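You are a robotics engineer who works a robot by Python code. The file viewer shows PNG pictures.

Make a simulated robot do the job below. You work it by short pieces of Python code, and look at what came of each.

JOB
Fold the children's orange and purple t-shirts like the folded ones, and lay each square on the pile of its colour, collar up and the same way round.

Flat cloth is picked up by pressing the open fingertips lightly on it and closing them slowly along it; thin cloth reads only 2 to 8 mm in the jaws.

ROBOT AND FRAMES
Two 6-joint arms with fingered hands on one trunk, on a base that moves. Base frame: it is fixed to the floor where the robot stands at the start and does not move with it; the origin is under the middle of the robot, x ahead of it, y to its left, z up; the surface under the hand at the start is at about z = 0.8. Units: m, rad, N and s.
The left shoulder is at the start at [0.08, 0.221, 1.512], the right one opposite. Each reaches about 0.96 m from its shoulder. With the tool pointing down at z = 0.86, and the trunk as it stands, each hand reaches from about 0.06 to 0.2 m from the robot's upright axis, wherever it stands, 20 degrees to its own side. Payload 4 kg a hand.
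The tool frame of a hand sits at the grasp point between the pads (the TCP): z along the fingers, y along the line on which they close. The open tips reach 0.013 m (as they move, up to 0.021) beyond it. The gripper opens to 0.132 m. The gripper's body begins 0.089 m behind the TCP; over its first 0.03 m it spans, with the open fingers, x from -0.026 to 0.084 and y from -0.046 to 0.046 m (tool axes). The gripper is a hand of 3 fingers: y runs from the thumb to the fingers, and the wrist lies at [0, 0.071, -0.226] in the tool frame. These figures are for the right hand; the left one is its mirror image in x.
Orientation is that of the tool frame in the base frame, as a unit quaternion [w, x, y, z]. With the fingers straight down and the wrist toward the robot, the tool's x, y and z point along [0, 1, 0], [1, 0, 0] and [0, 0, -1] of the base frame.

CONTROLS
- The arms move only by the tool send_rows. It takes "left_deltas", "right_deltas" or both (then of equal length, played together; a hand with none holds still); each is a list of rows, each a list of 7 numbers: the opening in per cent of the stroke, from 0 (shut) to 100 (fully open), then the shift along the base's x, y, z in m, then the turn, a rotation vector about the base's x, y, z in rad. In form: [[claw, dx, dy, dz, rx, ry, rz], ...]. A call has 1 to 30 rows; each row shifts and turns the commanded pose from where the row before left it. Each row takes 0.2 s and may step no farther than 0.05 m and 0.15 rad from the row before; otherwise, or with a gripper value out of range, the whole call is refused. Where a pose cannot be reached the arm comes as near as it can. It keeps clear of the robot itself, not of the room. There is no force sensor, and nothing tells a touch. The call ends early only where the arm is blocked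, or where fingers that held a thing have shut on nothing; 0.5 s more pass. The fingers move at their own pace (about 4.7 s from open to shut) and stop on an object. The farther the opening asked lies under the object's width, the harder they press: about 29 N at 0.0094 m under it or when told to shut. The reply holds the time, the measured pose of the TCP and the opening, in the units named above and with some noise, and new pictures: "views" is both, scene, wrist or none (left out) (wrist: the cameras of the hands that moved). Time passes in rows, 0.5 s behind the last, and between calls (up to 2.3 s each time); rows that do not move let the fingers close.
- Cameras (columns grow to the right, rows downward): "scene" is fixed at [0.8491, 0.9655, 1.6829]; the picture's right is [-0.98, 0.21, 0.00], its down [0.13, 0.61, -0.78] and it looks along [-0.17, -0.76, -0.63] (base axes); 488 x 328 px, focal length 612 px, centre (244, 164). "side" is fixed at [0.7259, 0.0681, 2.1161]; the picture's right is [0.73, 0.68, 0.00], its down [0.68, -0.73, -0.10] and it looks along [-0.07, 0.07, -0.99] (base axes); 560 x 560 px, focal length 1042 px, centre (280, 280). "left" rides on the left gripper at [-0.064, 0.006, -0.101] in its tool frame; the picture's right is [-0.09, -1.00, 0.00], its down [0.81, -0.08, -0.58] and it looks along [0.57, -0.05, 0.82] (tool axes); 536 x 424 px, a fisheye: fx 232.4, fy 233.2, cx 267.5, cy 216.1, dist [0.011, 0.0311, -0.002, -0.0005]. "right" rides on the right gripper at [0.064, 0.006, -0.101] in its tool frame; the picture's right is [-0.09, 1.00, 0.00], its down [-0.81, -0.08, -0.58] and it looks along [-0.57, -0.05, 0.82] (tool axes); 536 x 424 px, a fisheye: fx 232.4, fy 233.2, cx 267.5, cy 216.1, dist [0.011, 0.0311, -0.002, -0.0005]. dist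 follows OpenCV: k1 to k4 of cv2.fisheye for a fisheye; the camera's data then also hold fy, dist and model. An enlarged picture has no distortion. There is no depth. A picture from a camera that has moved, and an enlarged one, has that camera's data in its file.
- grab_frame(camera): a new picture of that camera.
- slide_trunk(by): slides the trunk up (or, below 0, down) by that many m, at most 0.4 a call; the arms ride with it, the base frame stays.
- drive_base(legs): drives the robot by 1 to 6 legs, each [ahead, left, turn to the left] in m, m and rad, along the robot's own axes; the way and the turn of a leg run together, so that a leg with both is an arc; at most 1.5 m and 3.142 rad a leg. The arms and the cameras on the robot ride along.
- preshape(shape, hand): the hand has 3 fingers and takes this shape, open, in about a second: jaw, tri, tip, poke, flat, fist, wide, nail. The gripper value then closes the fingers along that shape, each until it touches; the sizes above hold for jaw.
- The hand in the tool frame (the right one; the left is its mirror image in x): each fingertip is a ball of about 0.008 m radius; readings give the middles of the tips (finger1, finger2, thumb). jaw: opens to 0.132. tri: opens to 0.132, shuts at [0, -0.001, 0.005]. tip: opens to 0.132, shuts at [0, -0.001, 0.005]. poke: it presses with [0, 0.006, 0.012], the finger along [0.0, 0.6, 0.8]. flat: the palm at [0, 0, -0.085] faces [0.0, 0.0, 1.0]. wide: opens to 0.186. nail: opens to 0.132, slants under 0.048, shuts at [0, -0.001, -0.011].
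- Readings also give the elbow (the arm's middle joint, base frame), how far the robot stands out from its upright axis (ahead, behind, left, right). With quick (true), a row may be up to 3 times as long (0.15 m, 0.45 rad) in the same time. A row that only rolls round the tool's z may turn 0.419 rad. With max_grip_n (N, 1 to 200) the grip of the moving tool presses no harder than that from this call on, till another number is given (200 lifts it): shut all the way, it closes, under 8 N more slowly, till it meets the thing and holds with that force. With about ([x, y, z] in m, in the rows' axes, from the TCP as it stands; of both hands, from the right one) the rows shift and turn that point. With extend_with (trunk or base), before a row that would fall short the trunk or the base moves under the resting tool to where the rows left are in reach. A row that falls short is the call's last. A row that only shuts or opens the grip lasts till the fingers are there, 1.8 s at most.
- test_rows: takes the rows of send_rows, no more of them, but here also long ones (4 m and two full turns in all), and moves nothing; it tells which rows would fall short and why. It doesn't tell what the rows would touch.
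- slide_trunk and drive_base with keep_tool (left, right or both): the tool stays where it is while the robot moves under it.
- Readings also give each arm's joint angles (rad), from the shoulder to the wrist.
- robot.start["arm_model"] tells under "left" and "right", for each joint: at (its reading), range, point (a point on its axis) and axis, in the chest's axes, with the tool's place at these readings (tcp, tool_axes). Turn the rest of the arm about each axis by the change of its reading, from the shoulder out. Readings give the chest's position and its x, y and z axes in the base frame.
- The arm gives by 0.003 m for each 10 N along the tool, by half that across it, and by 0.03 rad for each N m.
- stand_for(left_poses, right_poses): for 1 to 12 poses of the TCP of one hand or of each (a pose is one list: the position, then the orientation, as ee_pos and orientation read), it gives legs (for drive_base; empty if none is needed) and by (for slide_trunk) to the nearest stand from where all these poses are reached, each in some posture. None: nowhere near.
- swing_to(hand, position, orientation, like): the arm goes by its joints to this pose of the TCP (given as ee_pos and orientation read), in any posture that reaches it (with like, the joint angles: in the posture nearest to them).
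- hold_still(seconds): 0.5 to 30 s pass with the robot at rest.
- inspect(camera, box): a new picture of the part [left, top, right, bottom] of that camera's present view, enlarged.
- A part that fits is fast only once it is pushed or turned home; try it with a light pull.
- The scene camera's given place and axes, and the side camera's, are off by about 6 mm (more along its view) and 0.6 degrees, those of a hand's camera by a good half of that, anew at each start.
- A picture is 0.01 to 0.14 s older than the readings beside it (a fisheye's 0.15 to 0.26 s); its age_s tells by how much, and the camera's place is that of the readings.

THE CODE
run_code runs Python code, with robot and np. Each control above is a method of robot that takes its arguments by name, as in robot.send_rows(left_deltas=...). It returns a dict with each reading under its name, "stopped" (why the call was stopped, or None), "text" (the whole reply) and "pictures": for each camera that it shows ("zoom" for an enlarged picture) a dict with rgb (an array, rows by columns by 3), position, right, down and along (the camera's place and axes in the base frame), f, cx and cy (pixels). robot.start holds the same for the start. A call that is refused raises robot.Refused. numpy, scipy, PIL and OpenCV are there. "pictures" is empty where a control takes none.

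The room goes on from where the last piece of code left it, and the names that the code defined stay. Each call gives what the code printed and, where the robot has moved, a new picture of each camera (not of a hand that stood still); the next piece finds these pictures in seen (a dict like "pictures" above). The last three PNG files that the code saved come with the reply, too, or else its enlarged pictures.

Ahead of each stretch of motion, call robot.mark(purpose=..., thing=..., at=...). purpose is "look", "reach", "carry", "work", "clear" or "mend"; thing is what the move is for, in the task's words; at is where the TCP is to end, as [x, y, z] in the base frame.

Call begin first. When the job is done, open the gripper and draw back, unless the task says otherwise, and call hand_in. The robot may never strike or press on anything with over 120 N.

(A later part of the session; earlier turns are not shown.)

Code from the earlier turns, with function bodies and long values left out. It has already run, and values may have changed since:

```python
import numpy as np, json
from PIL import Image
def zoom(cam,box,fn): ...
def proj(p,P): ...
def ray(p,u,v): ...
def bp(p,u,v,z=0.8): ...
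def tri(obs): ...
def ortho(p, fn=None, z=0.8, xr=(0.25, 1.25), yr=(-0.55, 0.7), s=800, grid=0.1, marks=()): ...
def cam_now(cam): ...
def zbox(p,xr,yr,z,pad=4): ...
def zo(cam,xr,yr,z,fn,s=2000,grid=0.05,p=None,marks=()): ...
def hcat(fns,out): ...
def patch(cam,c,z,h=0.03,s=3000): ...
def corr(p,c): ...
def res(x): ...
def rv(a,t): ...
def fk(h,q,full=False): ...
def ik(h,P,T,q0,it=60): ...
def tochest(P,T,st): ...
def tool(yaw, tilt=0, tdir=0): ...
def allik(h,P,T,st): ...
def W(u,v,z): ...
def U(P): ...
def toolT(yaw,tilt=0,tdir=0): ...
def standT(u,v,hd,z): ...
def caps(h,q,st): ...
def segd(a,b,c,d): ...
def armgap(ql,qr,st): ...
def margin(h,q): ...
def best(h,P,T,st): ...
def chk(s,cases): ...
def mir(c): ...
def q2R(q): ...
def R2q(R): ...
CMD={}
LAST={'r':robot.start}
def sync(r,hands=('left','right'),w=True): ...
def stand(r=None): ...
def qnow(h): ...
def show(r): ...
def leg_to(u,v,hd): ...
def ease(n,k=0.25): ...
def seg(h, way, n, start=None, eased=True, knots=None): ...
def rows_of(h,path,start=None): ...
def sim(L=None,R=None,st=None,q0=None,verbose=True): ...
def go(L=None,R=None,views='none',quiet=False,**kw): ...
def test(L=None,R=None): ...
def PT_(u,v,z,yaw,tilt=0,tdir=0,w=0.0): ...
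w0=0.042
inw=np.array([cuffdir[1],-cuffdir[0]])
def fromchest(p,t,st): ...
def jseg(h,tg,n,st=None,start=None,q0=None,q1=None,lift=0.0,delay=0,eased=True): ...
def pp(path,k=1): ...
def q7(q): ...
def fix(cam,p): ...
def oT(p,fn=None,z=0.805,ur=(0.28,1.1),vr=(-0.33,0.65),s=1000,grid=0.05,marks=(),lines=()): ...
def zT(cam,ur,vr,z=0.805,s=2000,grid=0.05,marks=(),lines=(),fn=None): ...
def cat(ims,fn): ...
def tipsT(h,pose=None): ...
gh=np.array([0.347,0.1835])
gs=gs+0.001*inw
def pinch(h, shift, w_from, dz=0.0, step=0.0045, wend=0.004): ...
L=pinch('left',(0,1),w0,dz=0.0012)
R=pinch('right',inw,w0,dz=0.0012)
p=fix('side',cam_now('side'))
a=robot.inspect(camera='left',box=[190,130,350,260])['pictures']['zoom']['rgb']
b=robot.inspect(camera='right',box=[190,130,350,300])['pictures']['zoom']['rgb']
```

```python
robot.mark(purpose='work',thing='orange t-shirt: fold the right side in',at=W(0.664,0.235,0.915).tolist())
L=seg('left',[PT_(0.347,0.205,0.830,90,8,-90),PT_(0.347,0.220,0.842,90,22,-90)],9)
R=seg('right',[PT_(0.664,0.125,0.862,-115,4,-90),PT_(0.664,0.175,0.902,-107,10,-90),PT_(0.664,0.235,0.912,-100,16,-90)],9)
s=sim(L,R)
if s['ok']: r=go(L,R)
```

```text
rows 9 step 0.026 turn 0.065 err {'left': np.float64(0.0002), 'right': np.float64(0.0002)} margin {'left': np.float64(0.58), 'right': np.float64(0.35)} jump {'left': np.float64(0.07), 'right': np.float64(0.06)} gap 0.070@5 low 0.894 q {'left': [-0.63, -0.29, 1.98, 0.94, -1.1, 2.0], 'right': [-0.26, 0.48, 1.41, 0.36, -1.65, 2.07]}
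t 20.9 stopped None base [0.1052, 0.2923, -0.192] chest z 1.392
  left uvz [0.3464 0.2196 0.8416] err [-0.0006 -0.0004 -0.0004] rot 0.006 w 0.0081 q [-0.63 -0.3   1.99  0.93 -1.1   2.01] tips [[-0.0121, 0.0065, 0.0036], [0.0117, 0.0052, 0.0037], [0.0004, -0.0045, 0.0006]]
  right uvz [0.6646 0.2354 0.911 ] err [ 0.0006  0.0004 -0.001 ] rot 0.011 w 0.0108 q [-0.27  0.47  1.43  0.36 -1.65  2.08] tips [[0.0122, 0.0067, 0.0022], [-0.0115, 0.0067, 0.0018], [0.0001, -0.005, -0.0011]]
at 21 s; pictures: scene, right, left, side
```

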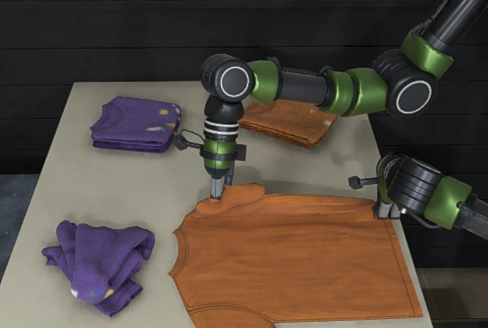

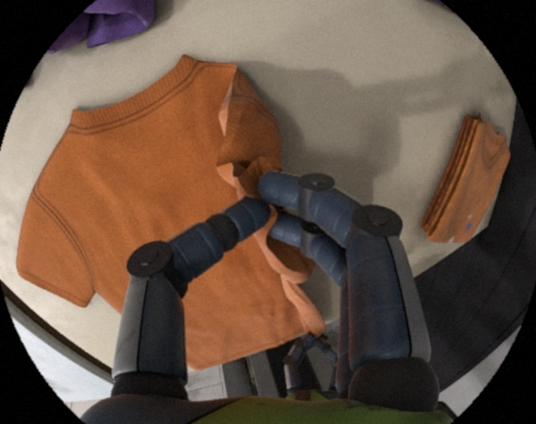

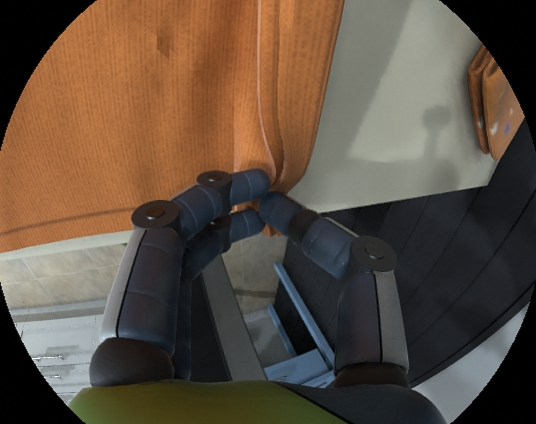

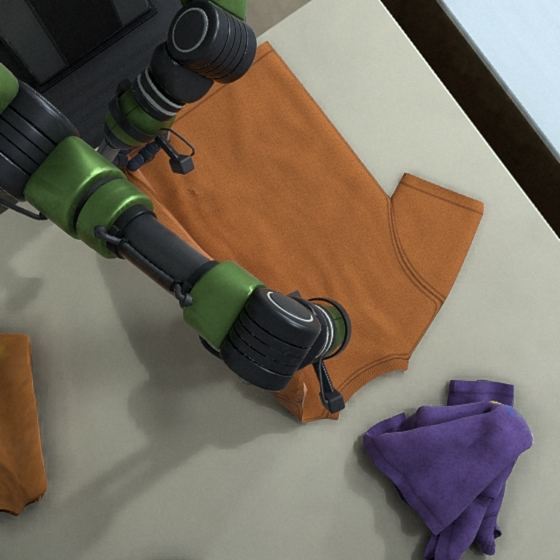

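```python
def zi(cam,box): return Image.fromarray(robot.inspect(camera=cam,box=box)['pictures']['zoom']['rgb'])
zi('scene',[165,160,425,300]).resize((976,656),Image.BICUBIC).save('o1.png')
cat([zi('left',[170,20,390,260]),zi('right',[160,40,400,380])],'o2.png')
```

```text
at 21 s; pictures: o1.png, o2.png
```

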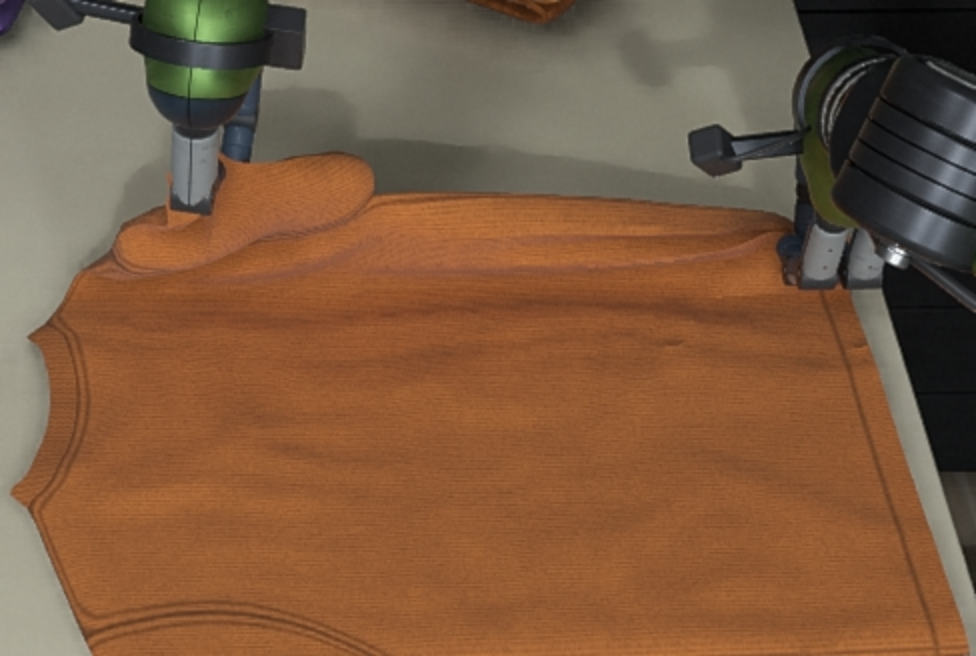

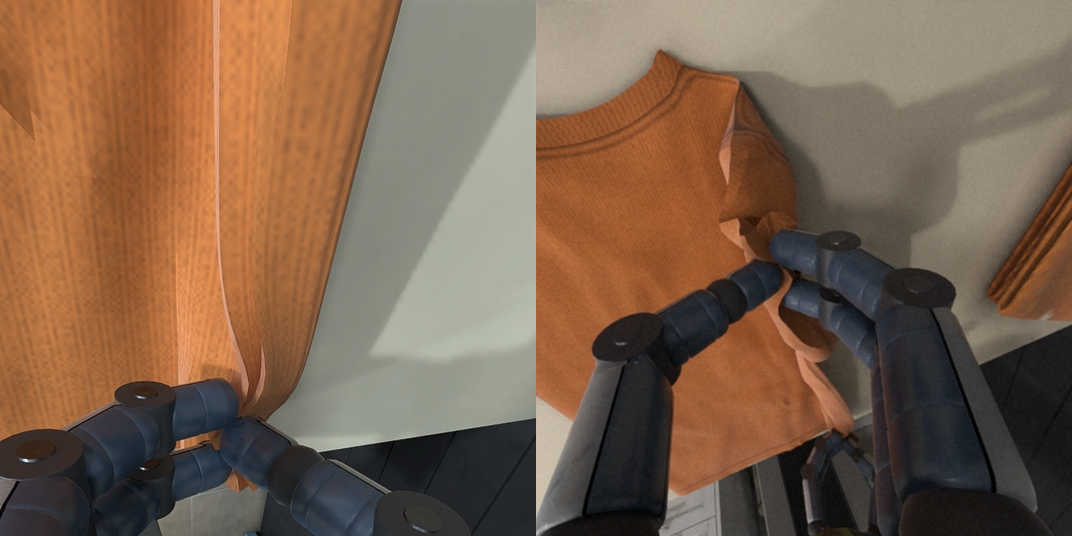

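```python
robot.mark(purpose='work',thing='orange t-shirt: fold the right side in',at=W(0.664,0.322,0.83).tolist())
L=seg('left',[PT_(0.347,0.236,0.838,90,24,-90),PT_(0.347,0.246,0.828,90,25,-90)],8)
R=seg('right',[PT_(0.664,0.288,0.882,-88,20,-90),PT_(0.664,0.322,0.832,-76,22,-90)],8)
wo=0.036
L+=seg('left',[PT_(0.347,0.266,0.829,90,12,-90,wo),PT_(0.347,0.305,0.828,90,5,-90,wo)],10,start=L[-1],knots=[0,0.55,1],eased=False)
R+=seg('right',[PT_(0.660,0.342,0.831,-78,12,-90,wo),PT_(0.645,0.385,0.829,-80,8,-90,wo)],10,start=R[-1],knots=[0,0.55,1],eased=False)
L+=seg('left',[PT_(0.36,0.325,0.885,100,5,-90,wo)],4,start=L[-1])
R+=seg('right',[PT_(0.62,0.39,0.885,-90,8,-90,wo)],4,start=R[-1])
s=sim(L,R); test(L,R)
```

```text
rows 22 step 0.019 turn 0.067 err {'left': np.float64(0.0002), 'right': np.float64(0.0002)} margin {'left': np.float64(0.33), 'right': np.float64(0.35)} jump {'left': np.float64(0.06), 'right': np.float64(0.11)} gap 0.043@21 low 0.893 q {'left': [-0.48, -0.33, 2.24, 0.62, -1.41, 2.29], 'right': [-0.49, 0.51, 1.27, 0.49, -1.5, 2.1]}
every row is in reach
left fingertips at the last pose, as now bent (base frame): [[0.428, 0.253, 0.881], [0.404, 0.254, 0.881], [0.416, 0.243, 0.885]]
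right fingertips at the last pose, as now bent (base frame): [[0.696, 0.253, 0.883], [0.672, 0.256, 0.883], [0.686, 0.266, 0.884]]
at 21 s; pictures: scene, side
```

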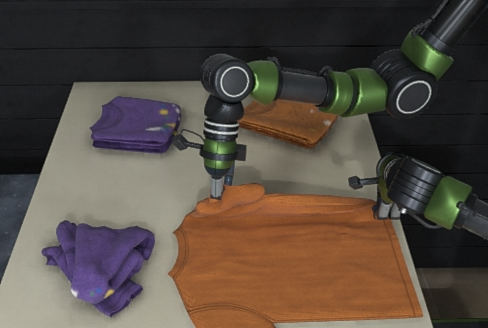

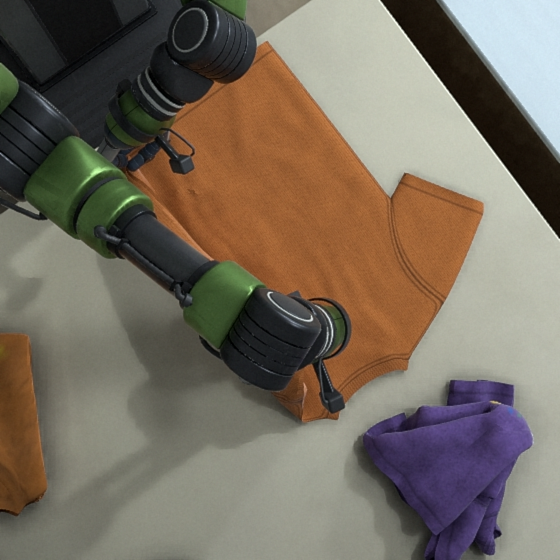

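```python
La=L[:8]+[(L[7][0],L[7][1],wo)]; Ra=R[:8]+[(R[7][0],R[7][1],wo)]
La+=seg('left',[PT_(0.347,0.260,0.829,90,14,-90,wo)],5,start=La[-1],eased=False)
Ra+=seg('right',[PT_(0.661,0.336,0.831,-77,14,-90,wo)],5,start=Ra[-1],eased=False)
r=go(La,Ra)
zi('scene',[165,160,425,300]).resize((976,656),Image.BICUBIC).save('o1.png')
```

```text
t 24.8 stopped None base [0.1052, 0.2923, -0.192] chest z 1.392
  left uvz [0.3456 0.26   0.8289] err [-0.0014 -0.     -0.0001] rot 0.007 w 0.037 q [-0.59 -0.33  2.03  0.81 -1.19  2.05] tips [[-0.0117, 0.0258, 0.0053], [0.0116, 0.0259, 0.005], [0.0004, -0.028, 0.0037]]
  right uvz [0.662  0.3365 0.8302] err [ 0.001   0.0005 -0.0008] rot 0.006 w 0.0356 q [-0.41  0.65  0.9   0.46 -1.5   1.75] tips [[0.0116, 0.0264, 0.0049], [-0.012, 0.0256, 0.0044], [0.0002, -0.0272, 0.0046]]
at 25 s; pictures: scene, right, left, side, o1.png
```

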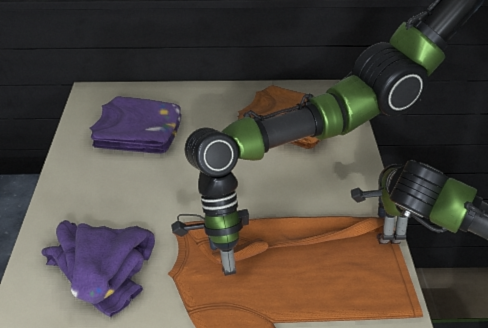

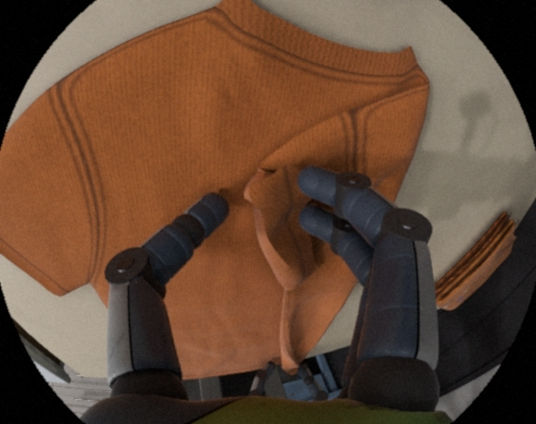

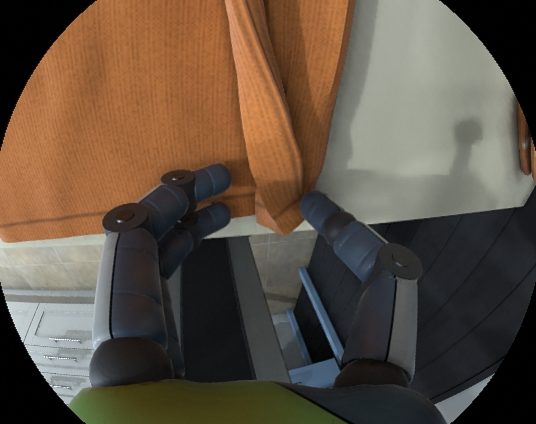

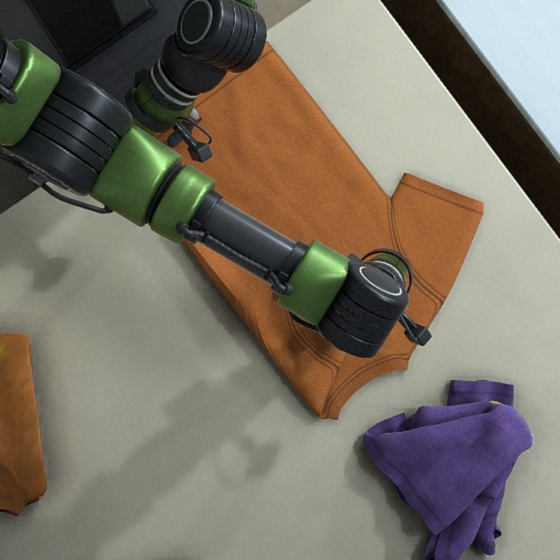

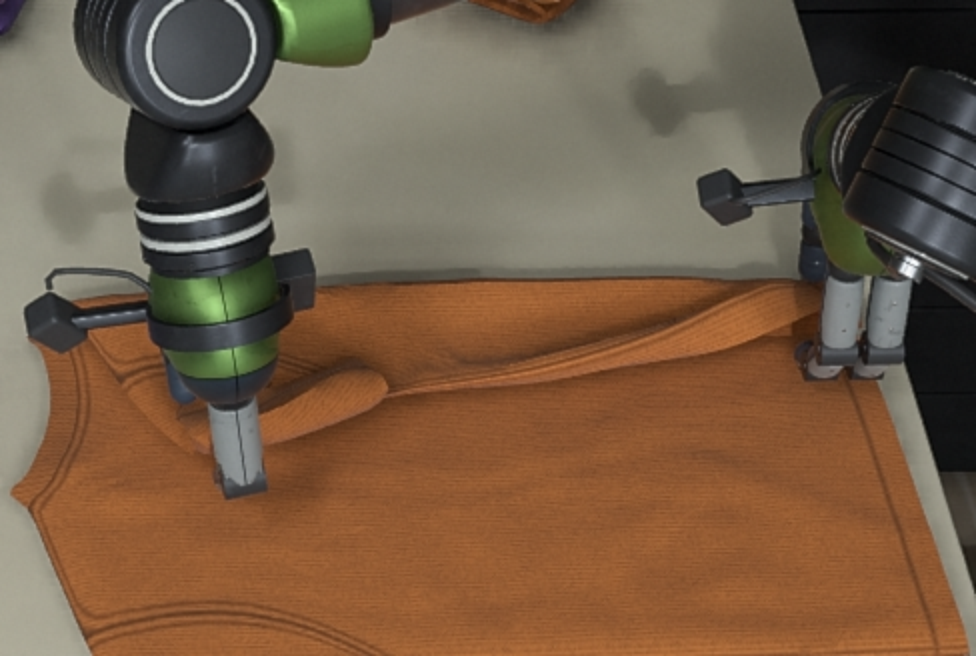

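```python
a=zT('side',(0.28,0.8),(0.15,0.6),s=1500,marks=tipsT('left')+tipsT('right'))
b=zT('scene',(0.28,0.8),(0.15,0.6),z=0.808,s=1500)
cat([a,b],'o1.png')
cat([oT(seen['left'],None,0.808,(0.28,0.5),(0.16,0.36),2500,marks=tipsT('left')),oT(seen['right'],None,0.808,(0.56,0.78),(0.18,0.42),2500,marks=tipsT('right'))],'o2.png')
```

```text
at 25 s; pictures: o1.png, o2.png
```

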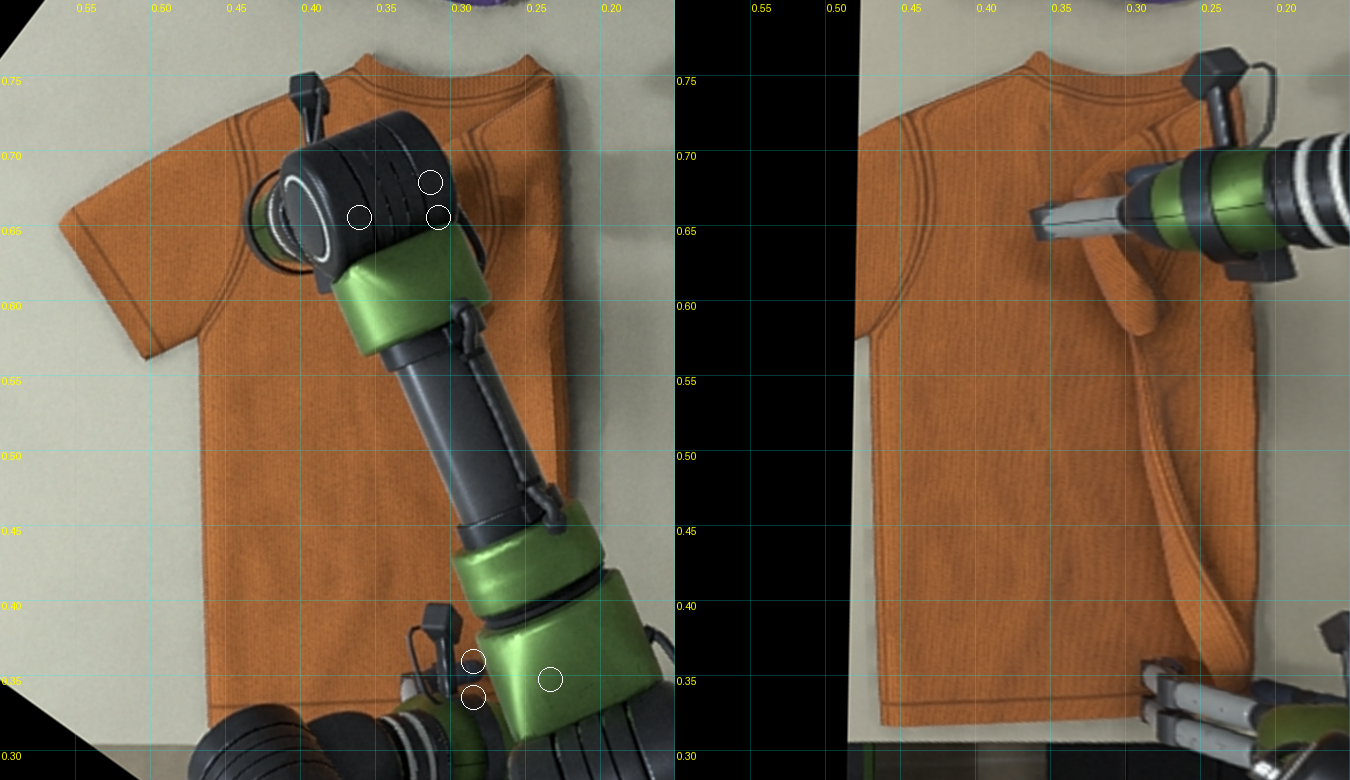

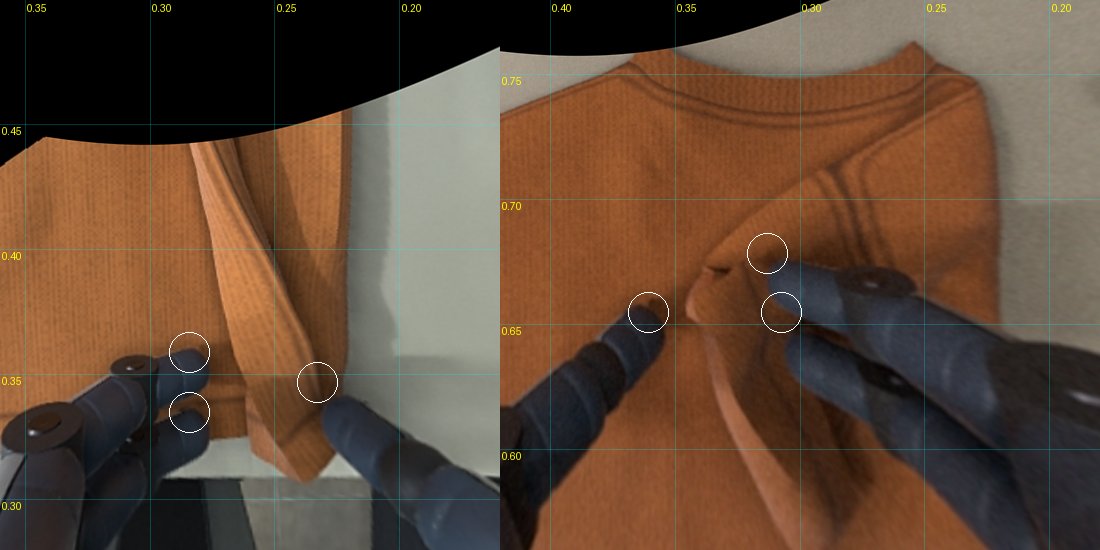

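```python
cat([zi('left',[200,100,360,260]),zi('right',[210,130,380,320])],'o2.png')
```

```text
at 25 s; pictures: o2.png
```

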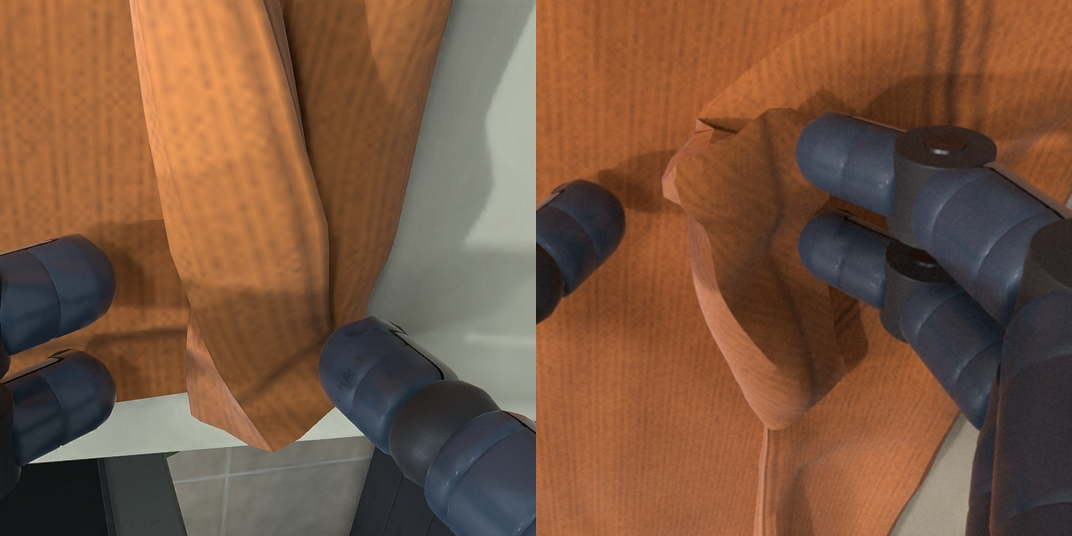

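```python
robot.mark(purpose='work',thing='orange t-shirt: smooth the right flap',at=W(0.625,0.42,0.83).tolist())
L=seg('left',[PT_(0.347,0.272,0.8275,90,0,-90,wo),PT_(0.347,0.325,0.8265,90,-3,-90,wo),PT_(0.352,0.345,0.87,90,0,-90,wo)],14,knots=[0,0.22,0.75,1])
R=seg('right',[PT_(0.655,0.348,0.8285,-72,2,-90,wo),PT_(0.622,0.415,0.8265,-72,0,-90,wo),PT_(0.61,0.43,0.87,-75,0,-90,wo)],14,knots=[0,0.22,0.75,1])
s=sim(L,R)
if s['ok']:
    r=go(L,R)
    zi('scene',[165,180,425,320]).resize((976,656),Image.BICUBIC).save('o1.png')
```

```text
rows 14 step 0.016 turn 0.082 err {'left': np.float64(0.0002), 'right': np.float64(0.0002)} margin {'left': np.float64(0.35), 'right': np.float64(0.48)} jump {'left': np.float64(0.09), 'right': np.float64(0.07)} gap 0.057@13 low 0.903 q {'left': [-0.47, -0.33, 2.21, 0.62, -1.54, 2.12], 'right': [-0.5, 0.54, 1.14, 0.68, -1.51, 1.83]}
t 28.3 stopped None base [0.1052, 0.2923, -0.192] chest z 1.392
  left uvz [0.3506 0.3451 0.8696] err [-0.0014  0.0001 -0.0004] rot 0.005 w 0.037 q [-0.47 -0.34  2.22  0.61 -1.53  2.13] tips [[-0.0117, 0.0258, 0.0053], [0.0116, 0.0259, 0.005], [0.0004, -0.028, 0.0037]]
  right uvz [0.6105 0.4311 0.8692] err [ 0.0005  0.0011 -0.0008] rot 0.008 w 0.0359 q [-0.5   0.54  1.16  0.67 -1.5   1.84] tips [[0.0116, 0.0264, 0.0049], [-0.012, 0.0256, 0.0044], [0.0002, -0.0272, 0.0046]]
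at 28 s; pictures: scene, right, left, side, o1.png
```

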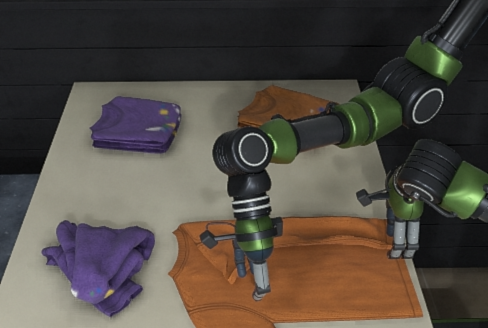

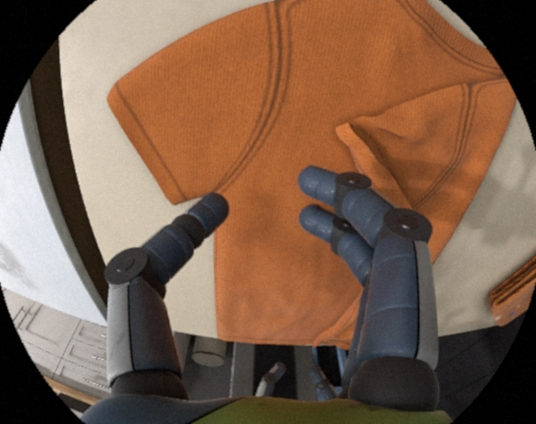

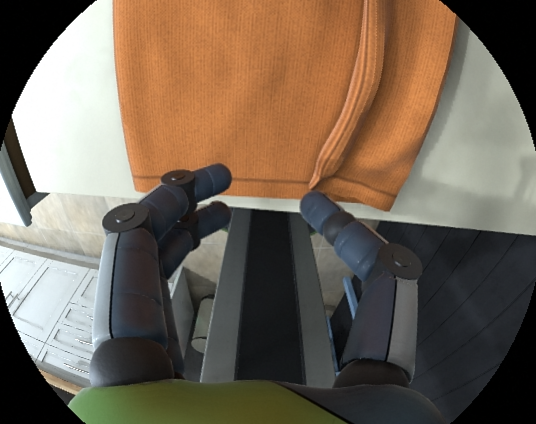

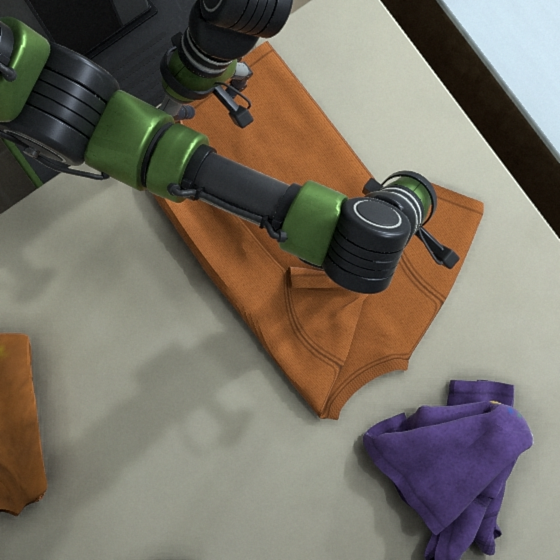

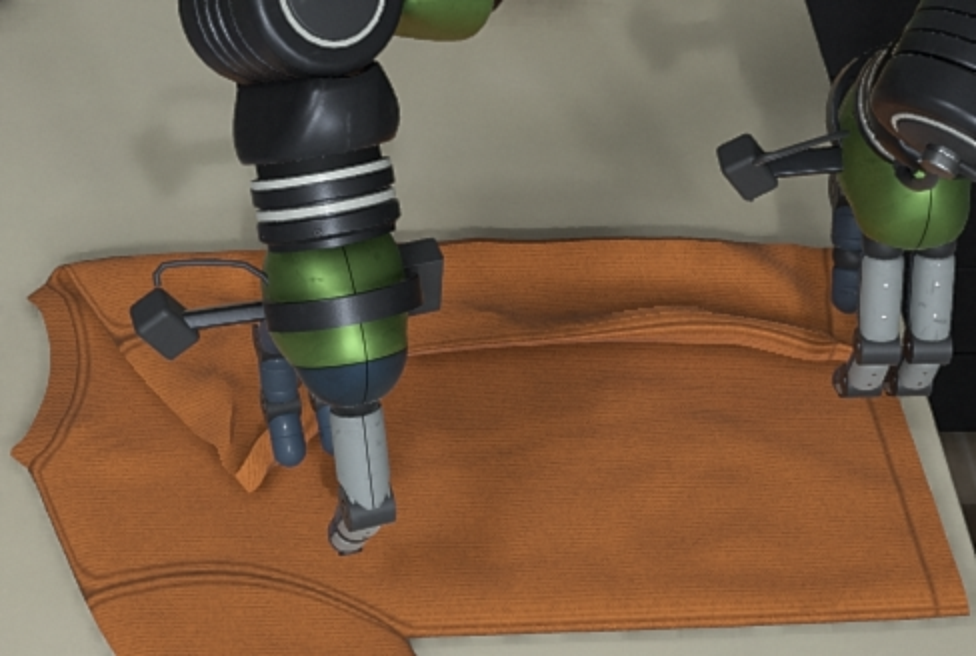

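```python
a=zT('side',(0.28,0.8),(0.15,0.6),s=1500)
b=zT('scene',(0.28,0.8),(0.15,0.6),z=0.808,s=1500)
cat([a,b],'o1.png')
cat([oT(seen['left'],None,0.808,(0.28,0.56),(0.18,0.5),2000),oT(seen['right'],None,0.808,(0.5,0.78),(0.2,0.6),2000)],'o2.png')
cat([zi('left',[280,0,460,220]),zi('right',[310,60,490,230])],'o3.png')
```

```text
at 28 s; pictures: o1.png, o2.png, o3.png
```

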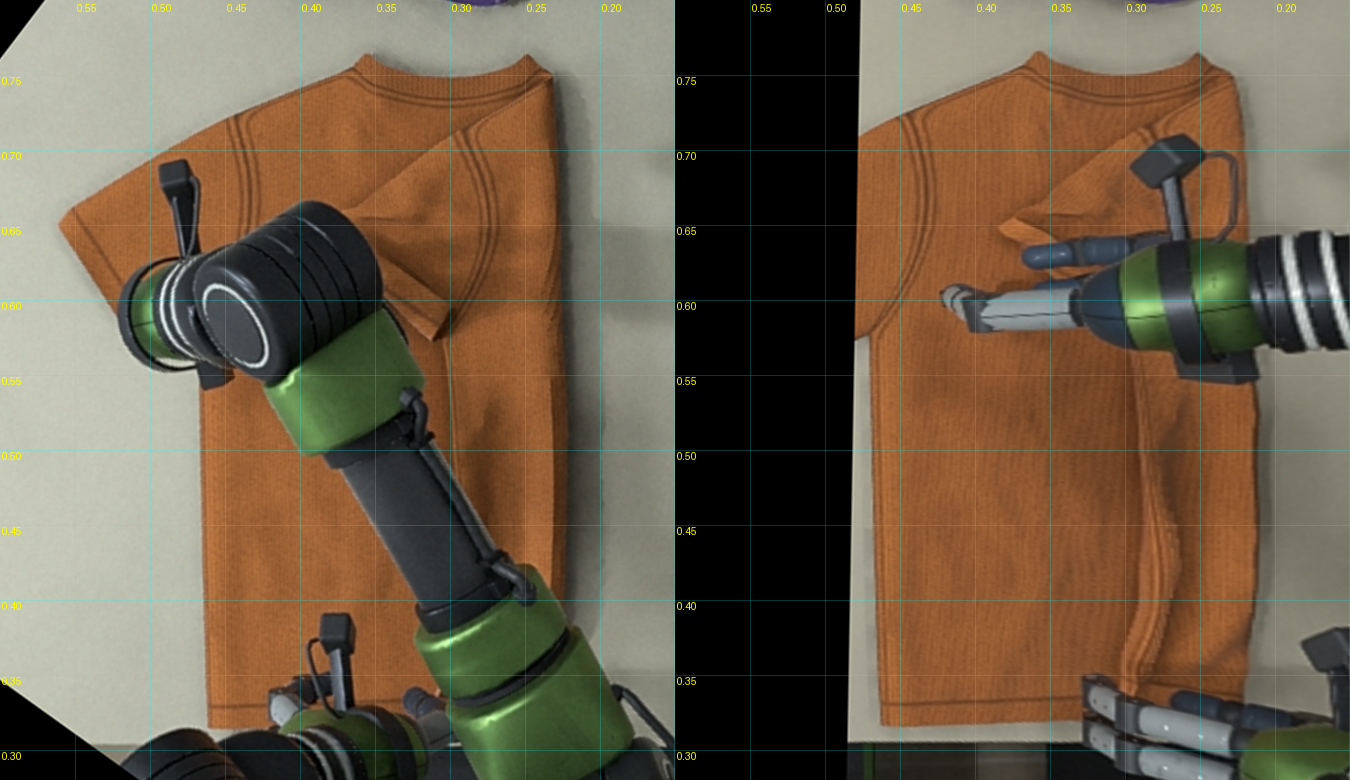

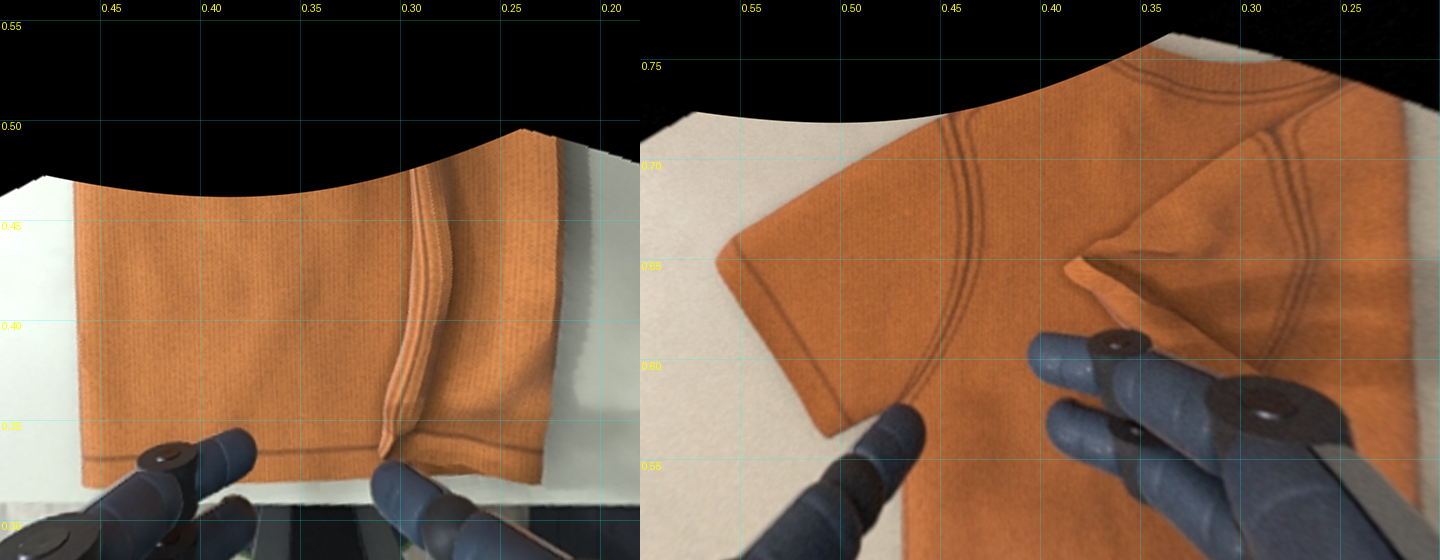

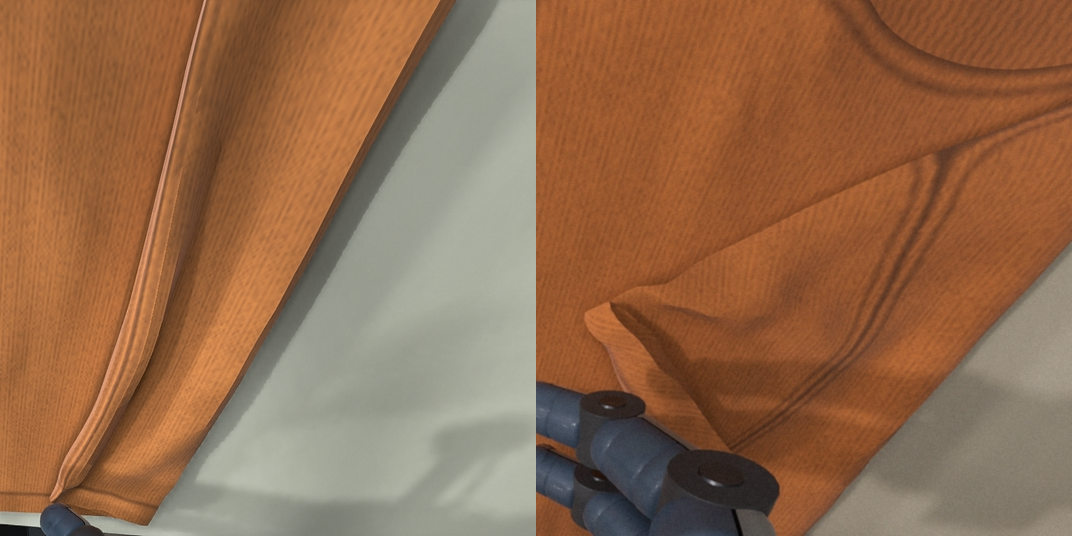

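```python
w1=0.032
def dirv(a): a=np.radians(a); return np.array([np.cos(a),np.sin(a)])
for yaw in(-70,-80,-90):
    gs=np.array([0.641,0.5555])+dirv(yaw)*(w1/2+0.0085-0.007)
    print(yaw,gs,best('right',W(*gs,0.8145),toolT(yaw,3,yaw),stand()),best('right',W(*gs,0.8145),toolT(yaw,3,yaw),(*stand()[:3],1.36)))
print(tool(-90,3,-90))
```

```text
-70 [0.647  0.5391] None None
-80 [0.644  0.5383] None None
-90 [0.641 0.538] None [-0.6487  0.9647  0.3085  0.63   -0.9498  1.9354]
[[ 1.      0.      0.    ]
 [ 0.     -0.9986 -0.0523]
 [-0.      0.0523 -0.9986]]
at 28 s; pictures: none, as the robot has not moved
```

```python
gh=np.array([0.341,0.4435]); gs=np.array([0.637,0.5327]); inw=dirv(-58)
L=seg('left',[PT_(0.40,0.50,0.89,97,0,0,w1),PT_(0.55,0.545,0.885,112,0,0,w1),PT_(*gs,0.84,122,1,-58,w1)],16)
R=seg('right',[PT_(0.53,0.36,0.885,-82,0,0,w1),PT_(0.40,0.36,0.88,-88,0,0,w1),PT_(*gh,0.84,-90,3,-90,w1)],16)
s=sim(L,R); test(L,R)
```

```text
rows 16 step 0.036 turn 0.056 err {'left': np.float64(0.0002), 'right': np.float64(0.0002)} margin {'left': np.float64(0.12), 'right': np.float64(0.38)} jump {'left': np.float64(0.14), 'right': np.float64(0.12)} gap 0.038@15 low 0.917 q {'left': [0.14, 0.26, 1.49, 0.65, -1.45, 2.0], 'right': [-0.95, -0.03, 1.86, 0.37, -1.3, 2.52]}
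every row is in reach
left fingertips at the last pose, as now bent (base frame): [[0.73, 0.425, 0.834], [0.708, 0.417, 0.834], [0.738, 0.371, 0.836]]
right fingertips at the last pose, as now bent (base frame): [[0.429, 0.34, 0.835], [0.405, 0.345, 0.835], [0.428, 0.395, 0.834]]
at 28 s; pictures: scene, side
```

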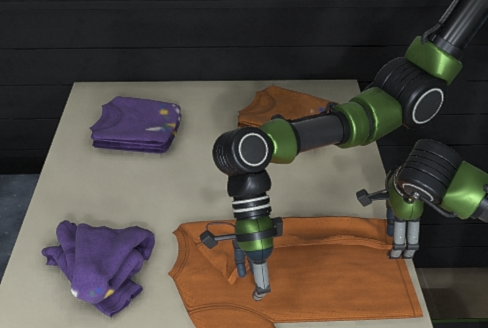

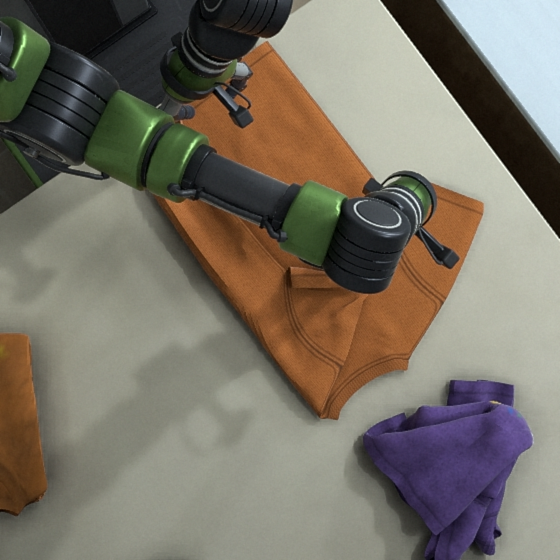

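```python
robot.mark(purpose='reach',thing='orange t-shirt, left cuff and hem corner',at=W(*gs,0.814).tolist())
r=go(L,R,views='wrist')
cat([oT(r['pictures']['right'],None,0.805,(0.28,0.44),(0.36,0.52),3500,marks=tipsT('right')),oT(r['pictures']['left'],None,0.805,(0.54,0.70),(0.45,0.61),3500,marks=tipsT('left'))],'o1.png')
```

```text
t 32.4 stopped None base [0.1052, 0.2923, -0.192] chest z 1.392
  left uvz [0.636  0.5322 0.8394] err [-0.001  -0.0005 -0.0006] rot 0.003 w 0.0316 q [ 0.14  0.25  1.51  0.65 -1.45  2.  ] tips [[-0.0118, 0.024, 0.0051], [0.0114, 0.0233, 0.0056], [0.0002, -0.0246, 0.0035]]
  right uvz [0.3423 0.4442 0.8391] err [ 0.0013  0.0007 -0.0009] rot 0.004 w 0.0332 q [-0.95 -0.03  1.86  0.36 -1.3   2.53] tips [[0.0122, 0.0237, 0.0055], [-0.0117, 0.0242, 0.0049], [-0.0004, -0.0257, 0.0039]]
at 32 s; pictures: scene, right, left, side, o1.png
```

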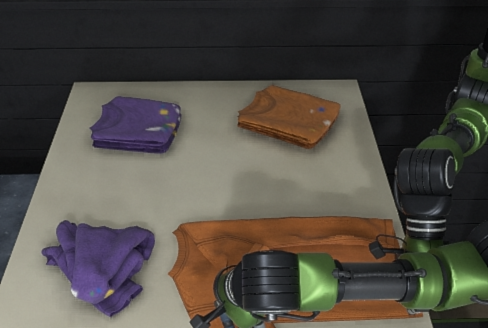

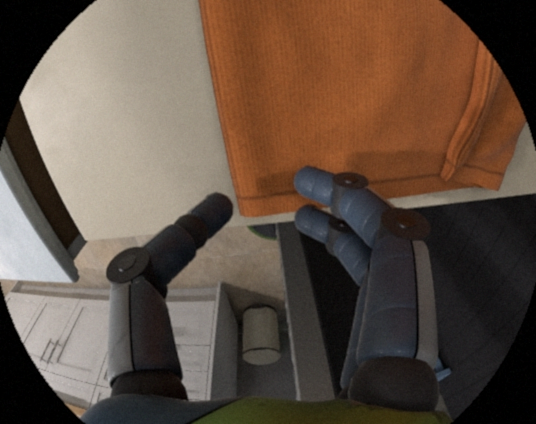

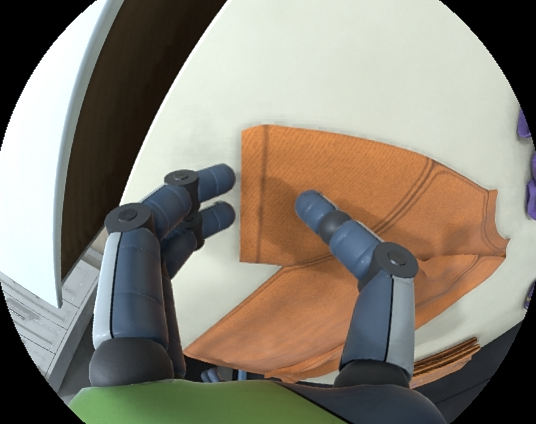

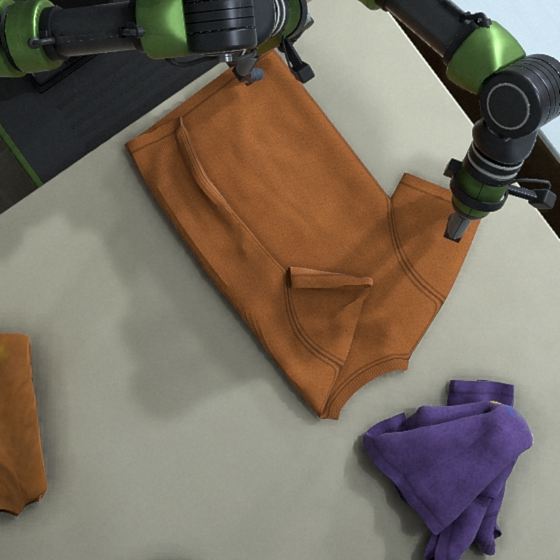

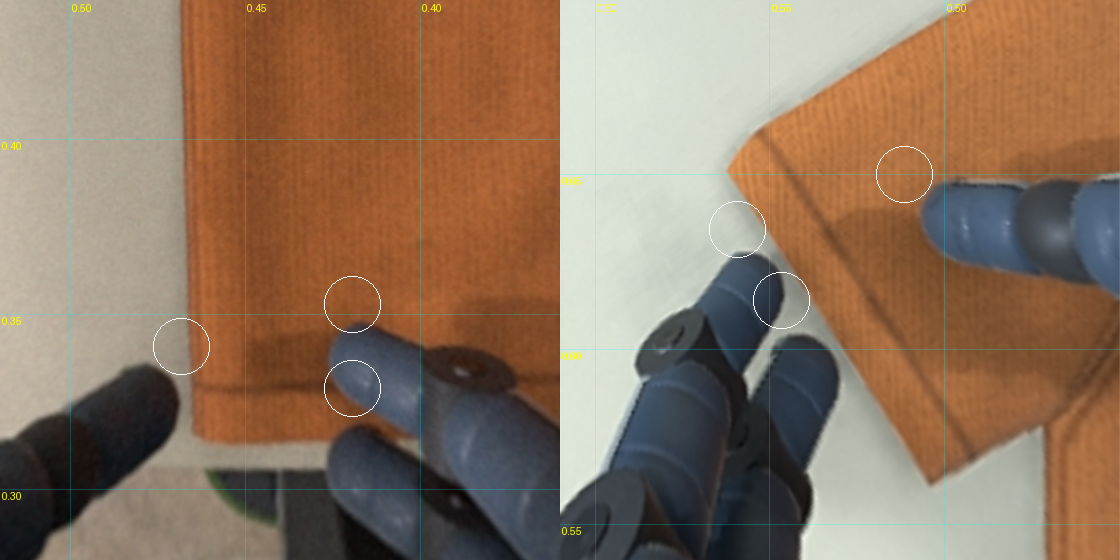

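```python
gh=np.array([0.340,0.4478]); gs=gs-0.003*inw
L=seg('left',[PT_(*gs,0.8135,122,1,-58,w1)],5); R=seg('right',[PT_(*gh,0.8137,-90,3,-90,w1)],5)
r=go(L,R)
robot.mark(purpose='work',thing='orange t-shirt: pinch left cuff and hem corner',at=W(*(gs+0.014*inw),0.8135).tolist())
L=pinch('left',inw,w1); R=pinch('right',(0,-1),w1)
r=go(L,R)
cat([zi('right',[190,110,350,270]),zi('left',[190,110,350,270])],'o2.png')
```

```text
t 34.0 stopped None base [0.1052, 0.2923, -0.194] chest z 1.3922
  left uvz [0.6347 0.534  0.8157] err [-0.0007 -0.0012  0.0022] rot 0.005 w 0.0316 q [ 0.15  0.25  1.44  0.66 -1.4   1.96] tips [[-0.0118, 0.024, 0.0051], [0.0125, 0.0241, 0.0055], [0.0002, -0.0246, 0.0035]]
  right uvz [0.3416 0.4485 0.8152] err [0.0016 0.0007 0.0015] rot 0.006 w 0.0332 q [-0.96 -0.03  1.79  0.37 -1.22  2.51] tips [[0.0122, 0.0237, 0.0055], [-0.0117, 0.0242, 0.0049], [0.0, -0.0235, 0.0023]]
t 36.0 stopped None base [0.1052, 0.2923, -0.192] chest z 1.3921
  left uvz [0.6419 0.5232 0.8133] err [-0.0009 -0.0001 -0.0002] rot 0.003 w 0.0105 q [ 0.12  0.26  1.42  0.65 -1.37  1.97] tips [[-0.0122, 0.0071, 0.0017], [0.0112, 0.0061, 0.0025], [0.0009, -0.0029, -0.0024]]
  right uvz [0.3419 0.4344 0.8133] err [ 0.0019  0.0006 -0.0004] rot 0.004 w 0.0097 q [-0.94 -0.06  1.82  0.38 -1.23  2.49] tips [[0.0123, 0.0077, 0.0033], [-0.0115, 0.0056, 0.0022], [-0.0001, -0.0033, -0.001]]
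at 36 s; pictures: scene, right, left, side, o2.png
```

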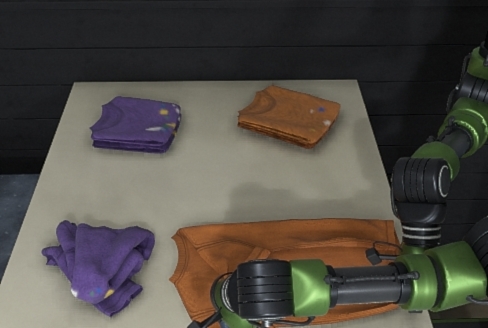

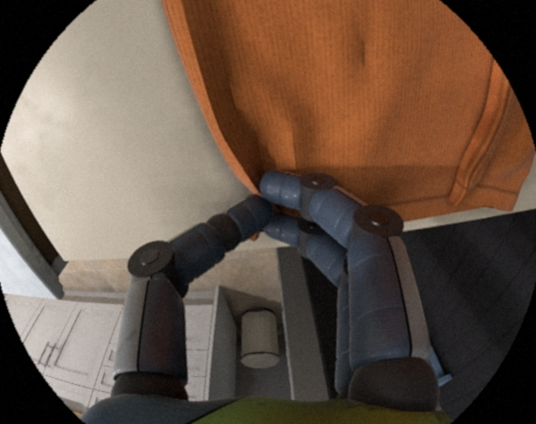

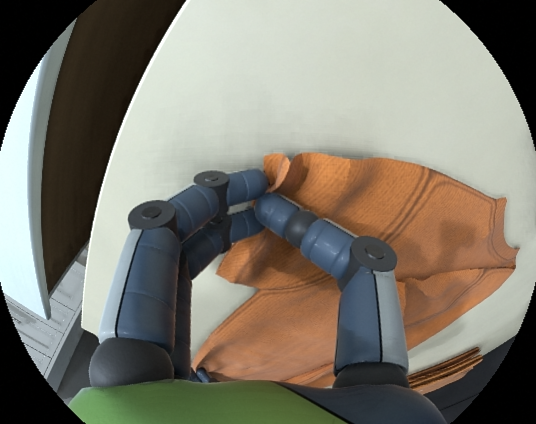

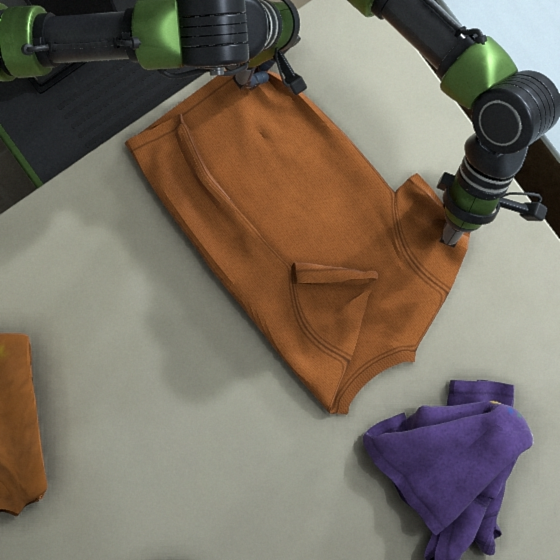

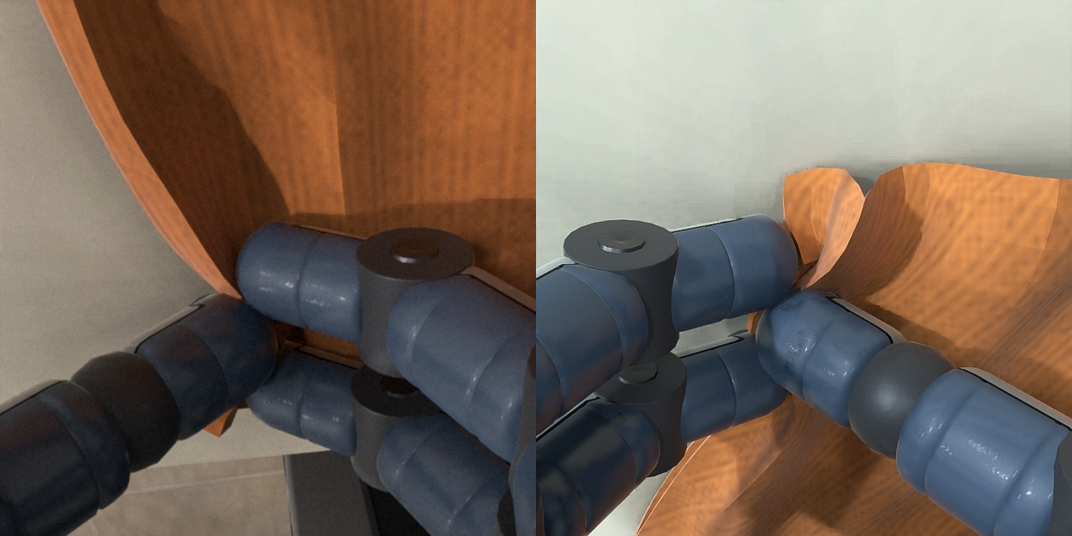

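```python
a=zT('side',(0.28,0.8),(0.15,0.6),s=1700,marks=tipsT('left')+tipsT('right')); a.save('o1.png')
```

```text
at 36 s; pictures: o1.png
```

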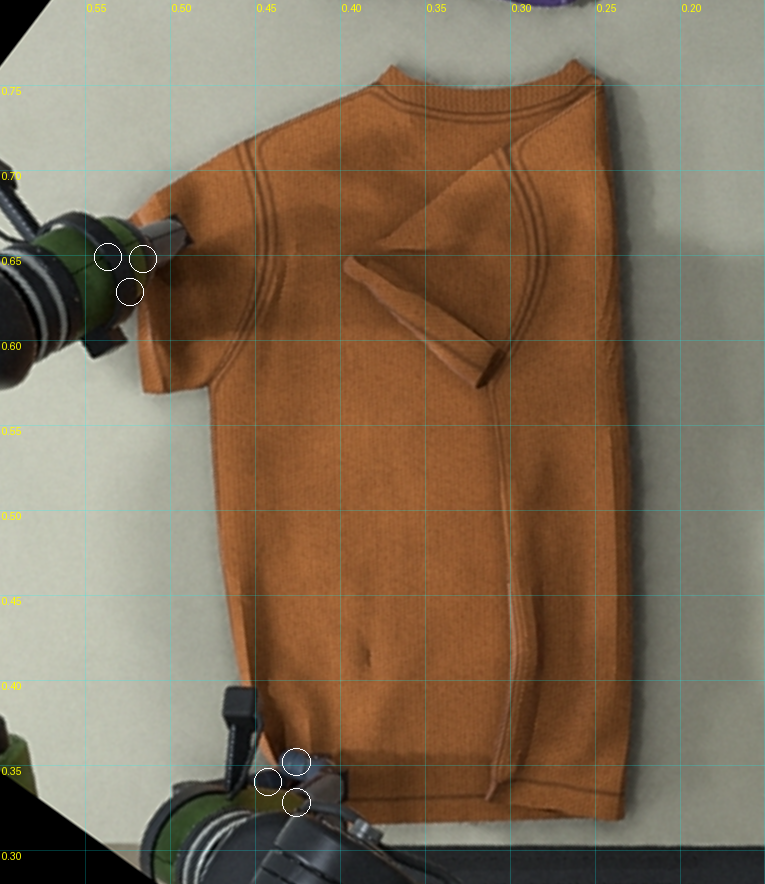

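```python
robot.mark(purpose='work',thing='orange t-shirt: fold the left side in',at=W(0.644,0.28,0.832).tolist())
L=seg('left',[PT_(0.642,0.505,0.87,115,3,90),PT_(0.643,0.44,0.915,103,10,90),PT_(0.644,0.36,0.912,90,16,90),PT_(0.644,0.292,0.845,76,20,90)],16)
R=seg('right',[PT_(0.341,0.428,0.835,-90,3,90),PT_(0.341,0.408,0.848,-90,12,90),PT_(0.341,0.382,0.848,-90,20,90),PT_(0.341,0.358,0.834,-90,24,90)],16,knots=[0,0.22,0.47,0.72,1])
s=sim(L,R)
if s['ok']:
    r=go(L,R)
    cat([zT('side',(0.28,0.8),(0.15,0.5),s=1500),zT('scene',(0.28,0.8),(0.15,0.5),z=0.808,s=1500)],'o1.png')
    cat([oT(cam_now('right'),None,0.808,(0.28,0.5),(0.2,0.46),2000),oT(cam_now('left'),None,0.808,(0.54,0.78),(0.2,0.46),2000)],'o2.png')
```

```text
rows 16 step 0.027 turn 0.076 err {'left': np.float64(0.0001), 'right': np.float64(0.0002)} margin {'left': np.float64(0.27), 'right': np.float64(0.53)} jump {'left': np.float64(0.1), 'right': np.float64(0.07)} gap 0.052@5 low 0.893 q {'left': [-0.44, 0.61, 0.98, 0.37, -1.6, 1.8], 'right': [-0.49, -0.38, 2.0, 1.04, -1.16, 1.86]}
t 40.5 stopped None base [0.1052, 0.2923, -0.192] chest z 1.392
  left uvz [0.6437 0.2916 0.8443] err [-0.0003 -0.0004 -0.0007] rot 0.005 w 0.0073 q [-0.44  0.6   1.02  0.37 -1.61  1.8 ] tips [[-0.0118, 0.007, 0.0029], [0.0112, 0.0061, 0.0025], [-0.0001, -0.0025, -0.0008]]
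  right uvz [0.342  0.3591 0.8329] err [ 0.001   0.0011 -0.0011] rot 0.009 w 0.0081 q [-0.51 -0.38  2.    1.03 -1.13  1.87] tips [[0.0123, 0.0077, 0.0033], [-0.012, 0.0064, 0.0031], [-0.0001, -0.0033, -0.001]]
at 42 s; pictures: scene, right, left, side, o1.png, o2.png
```

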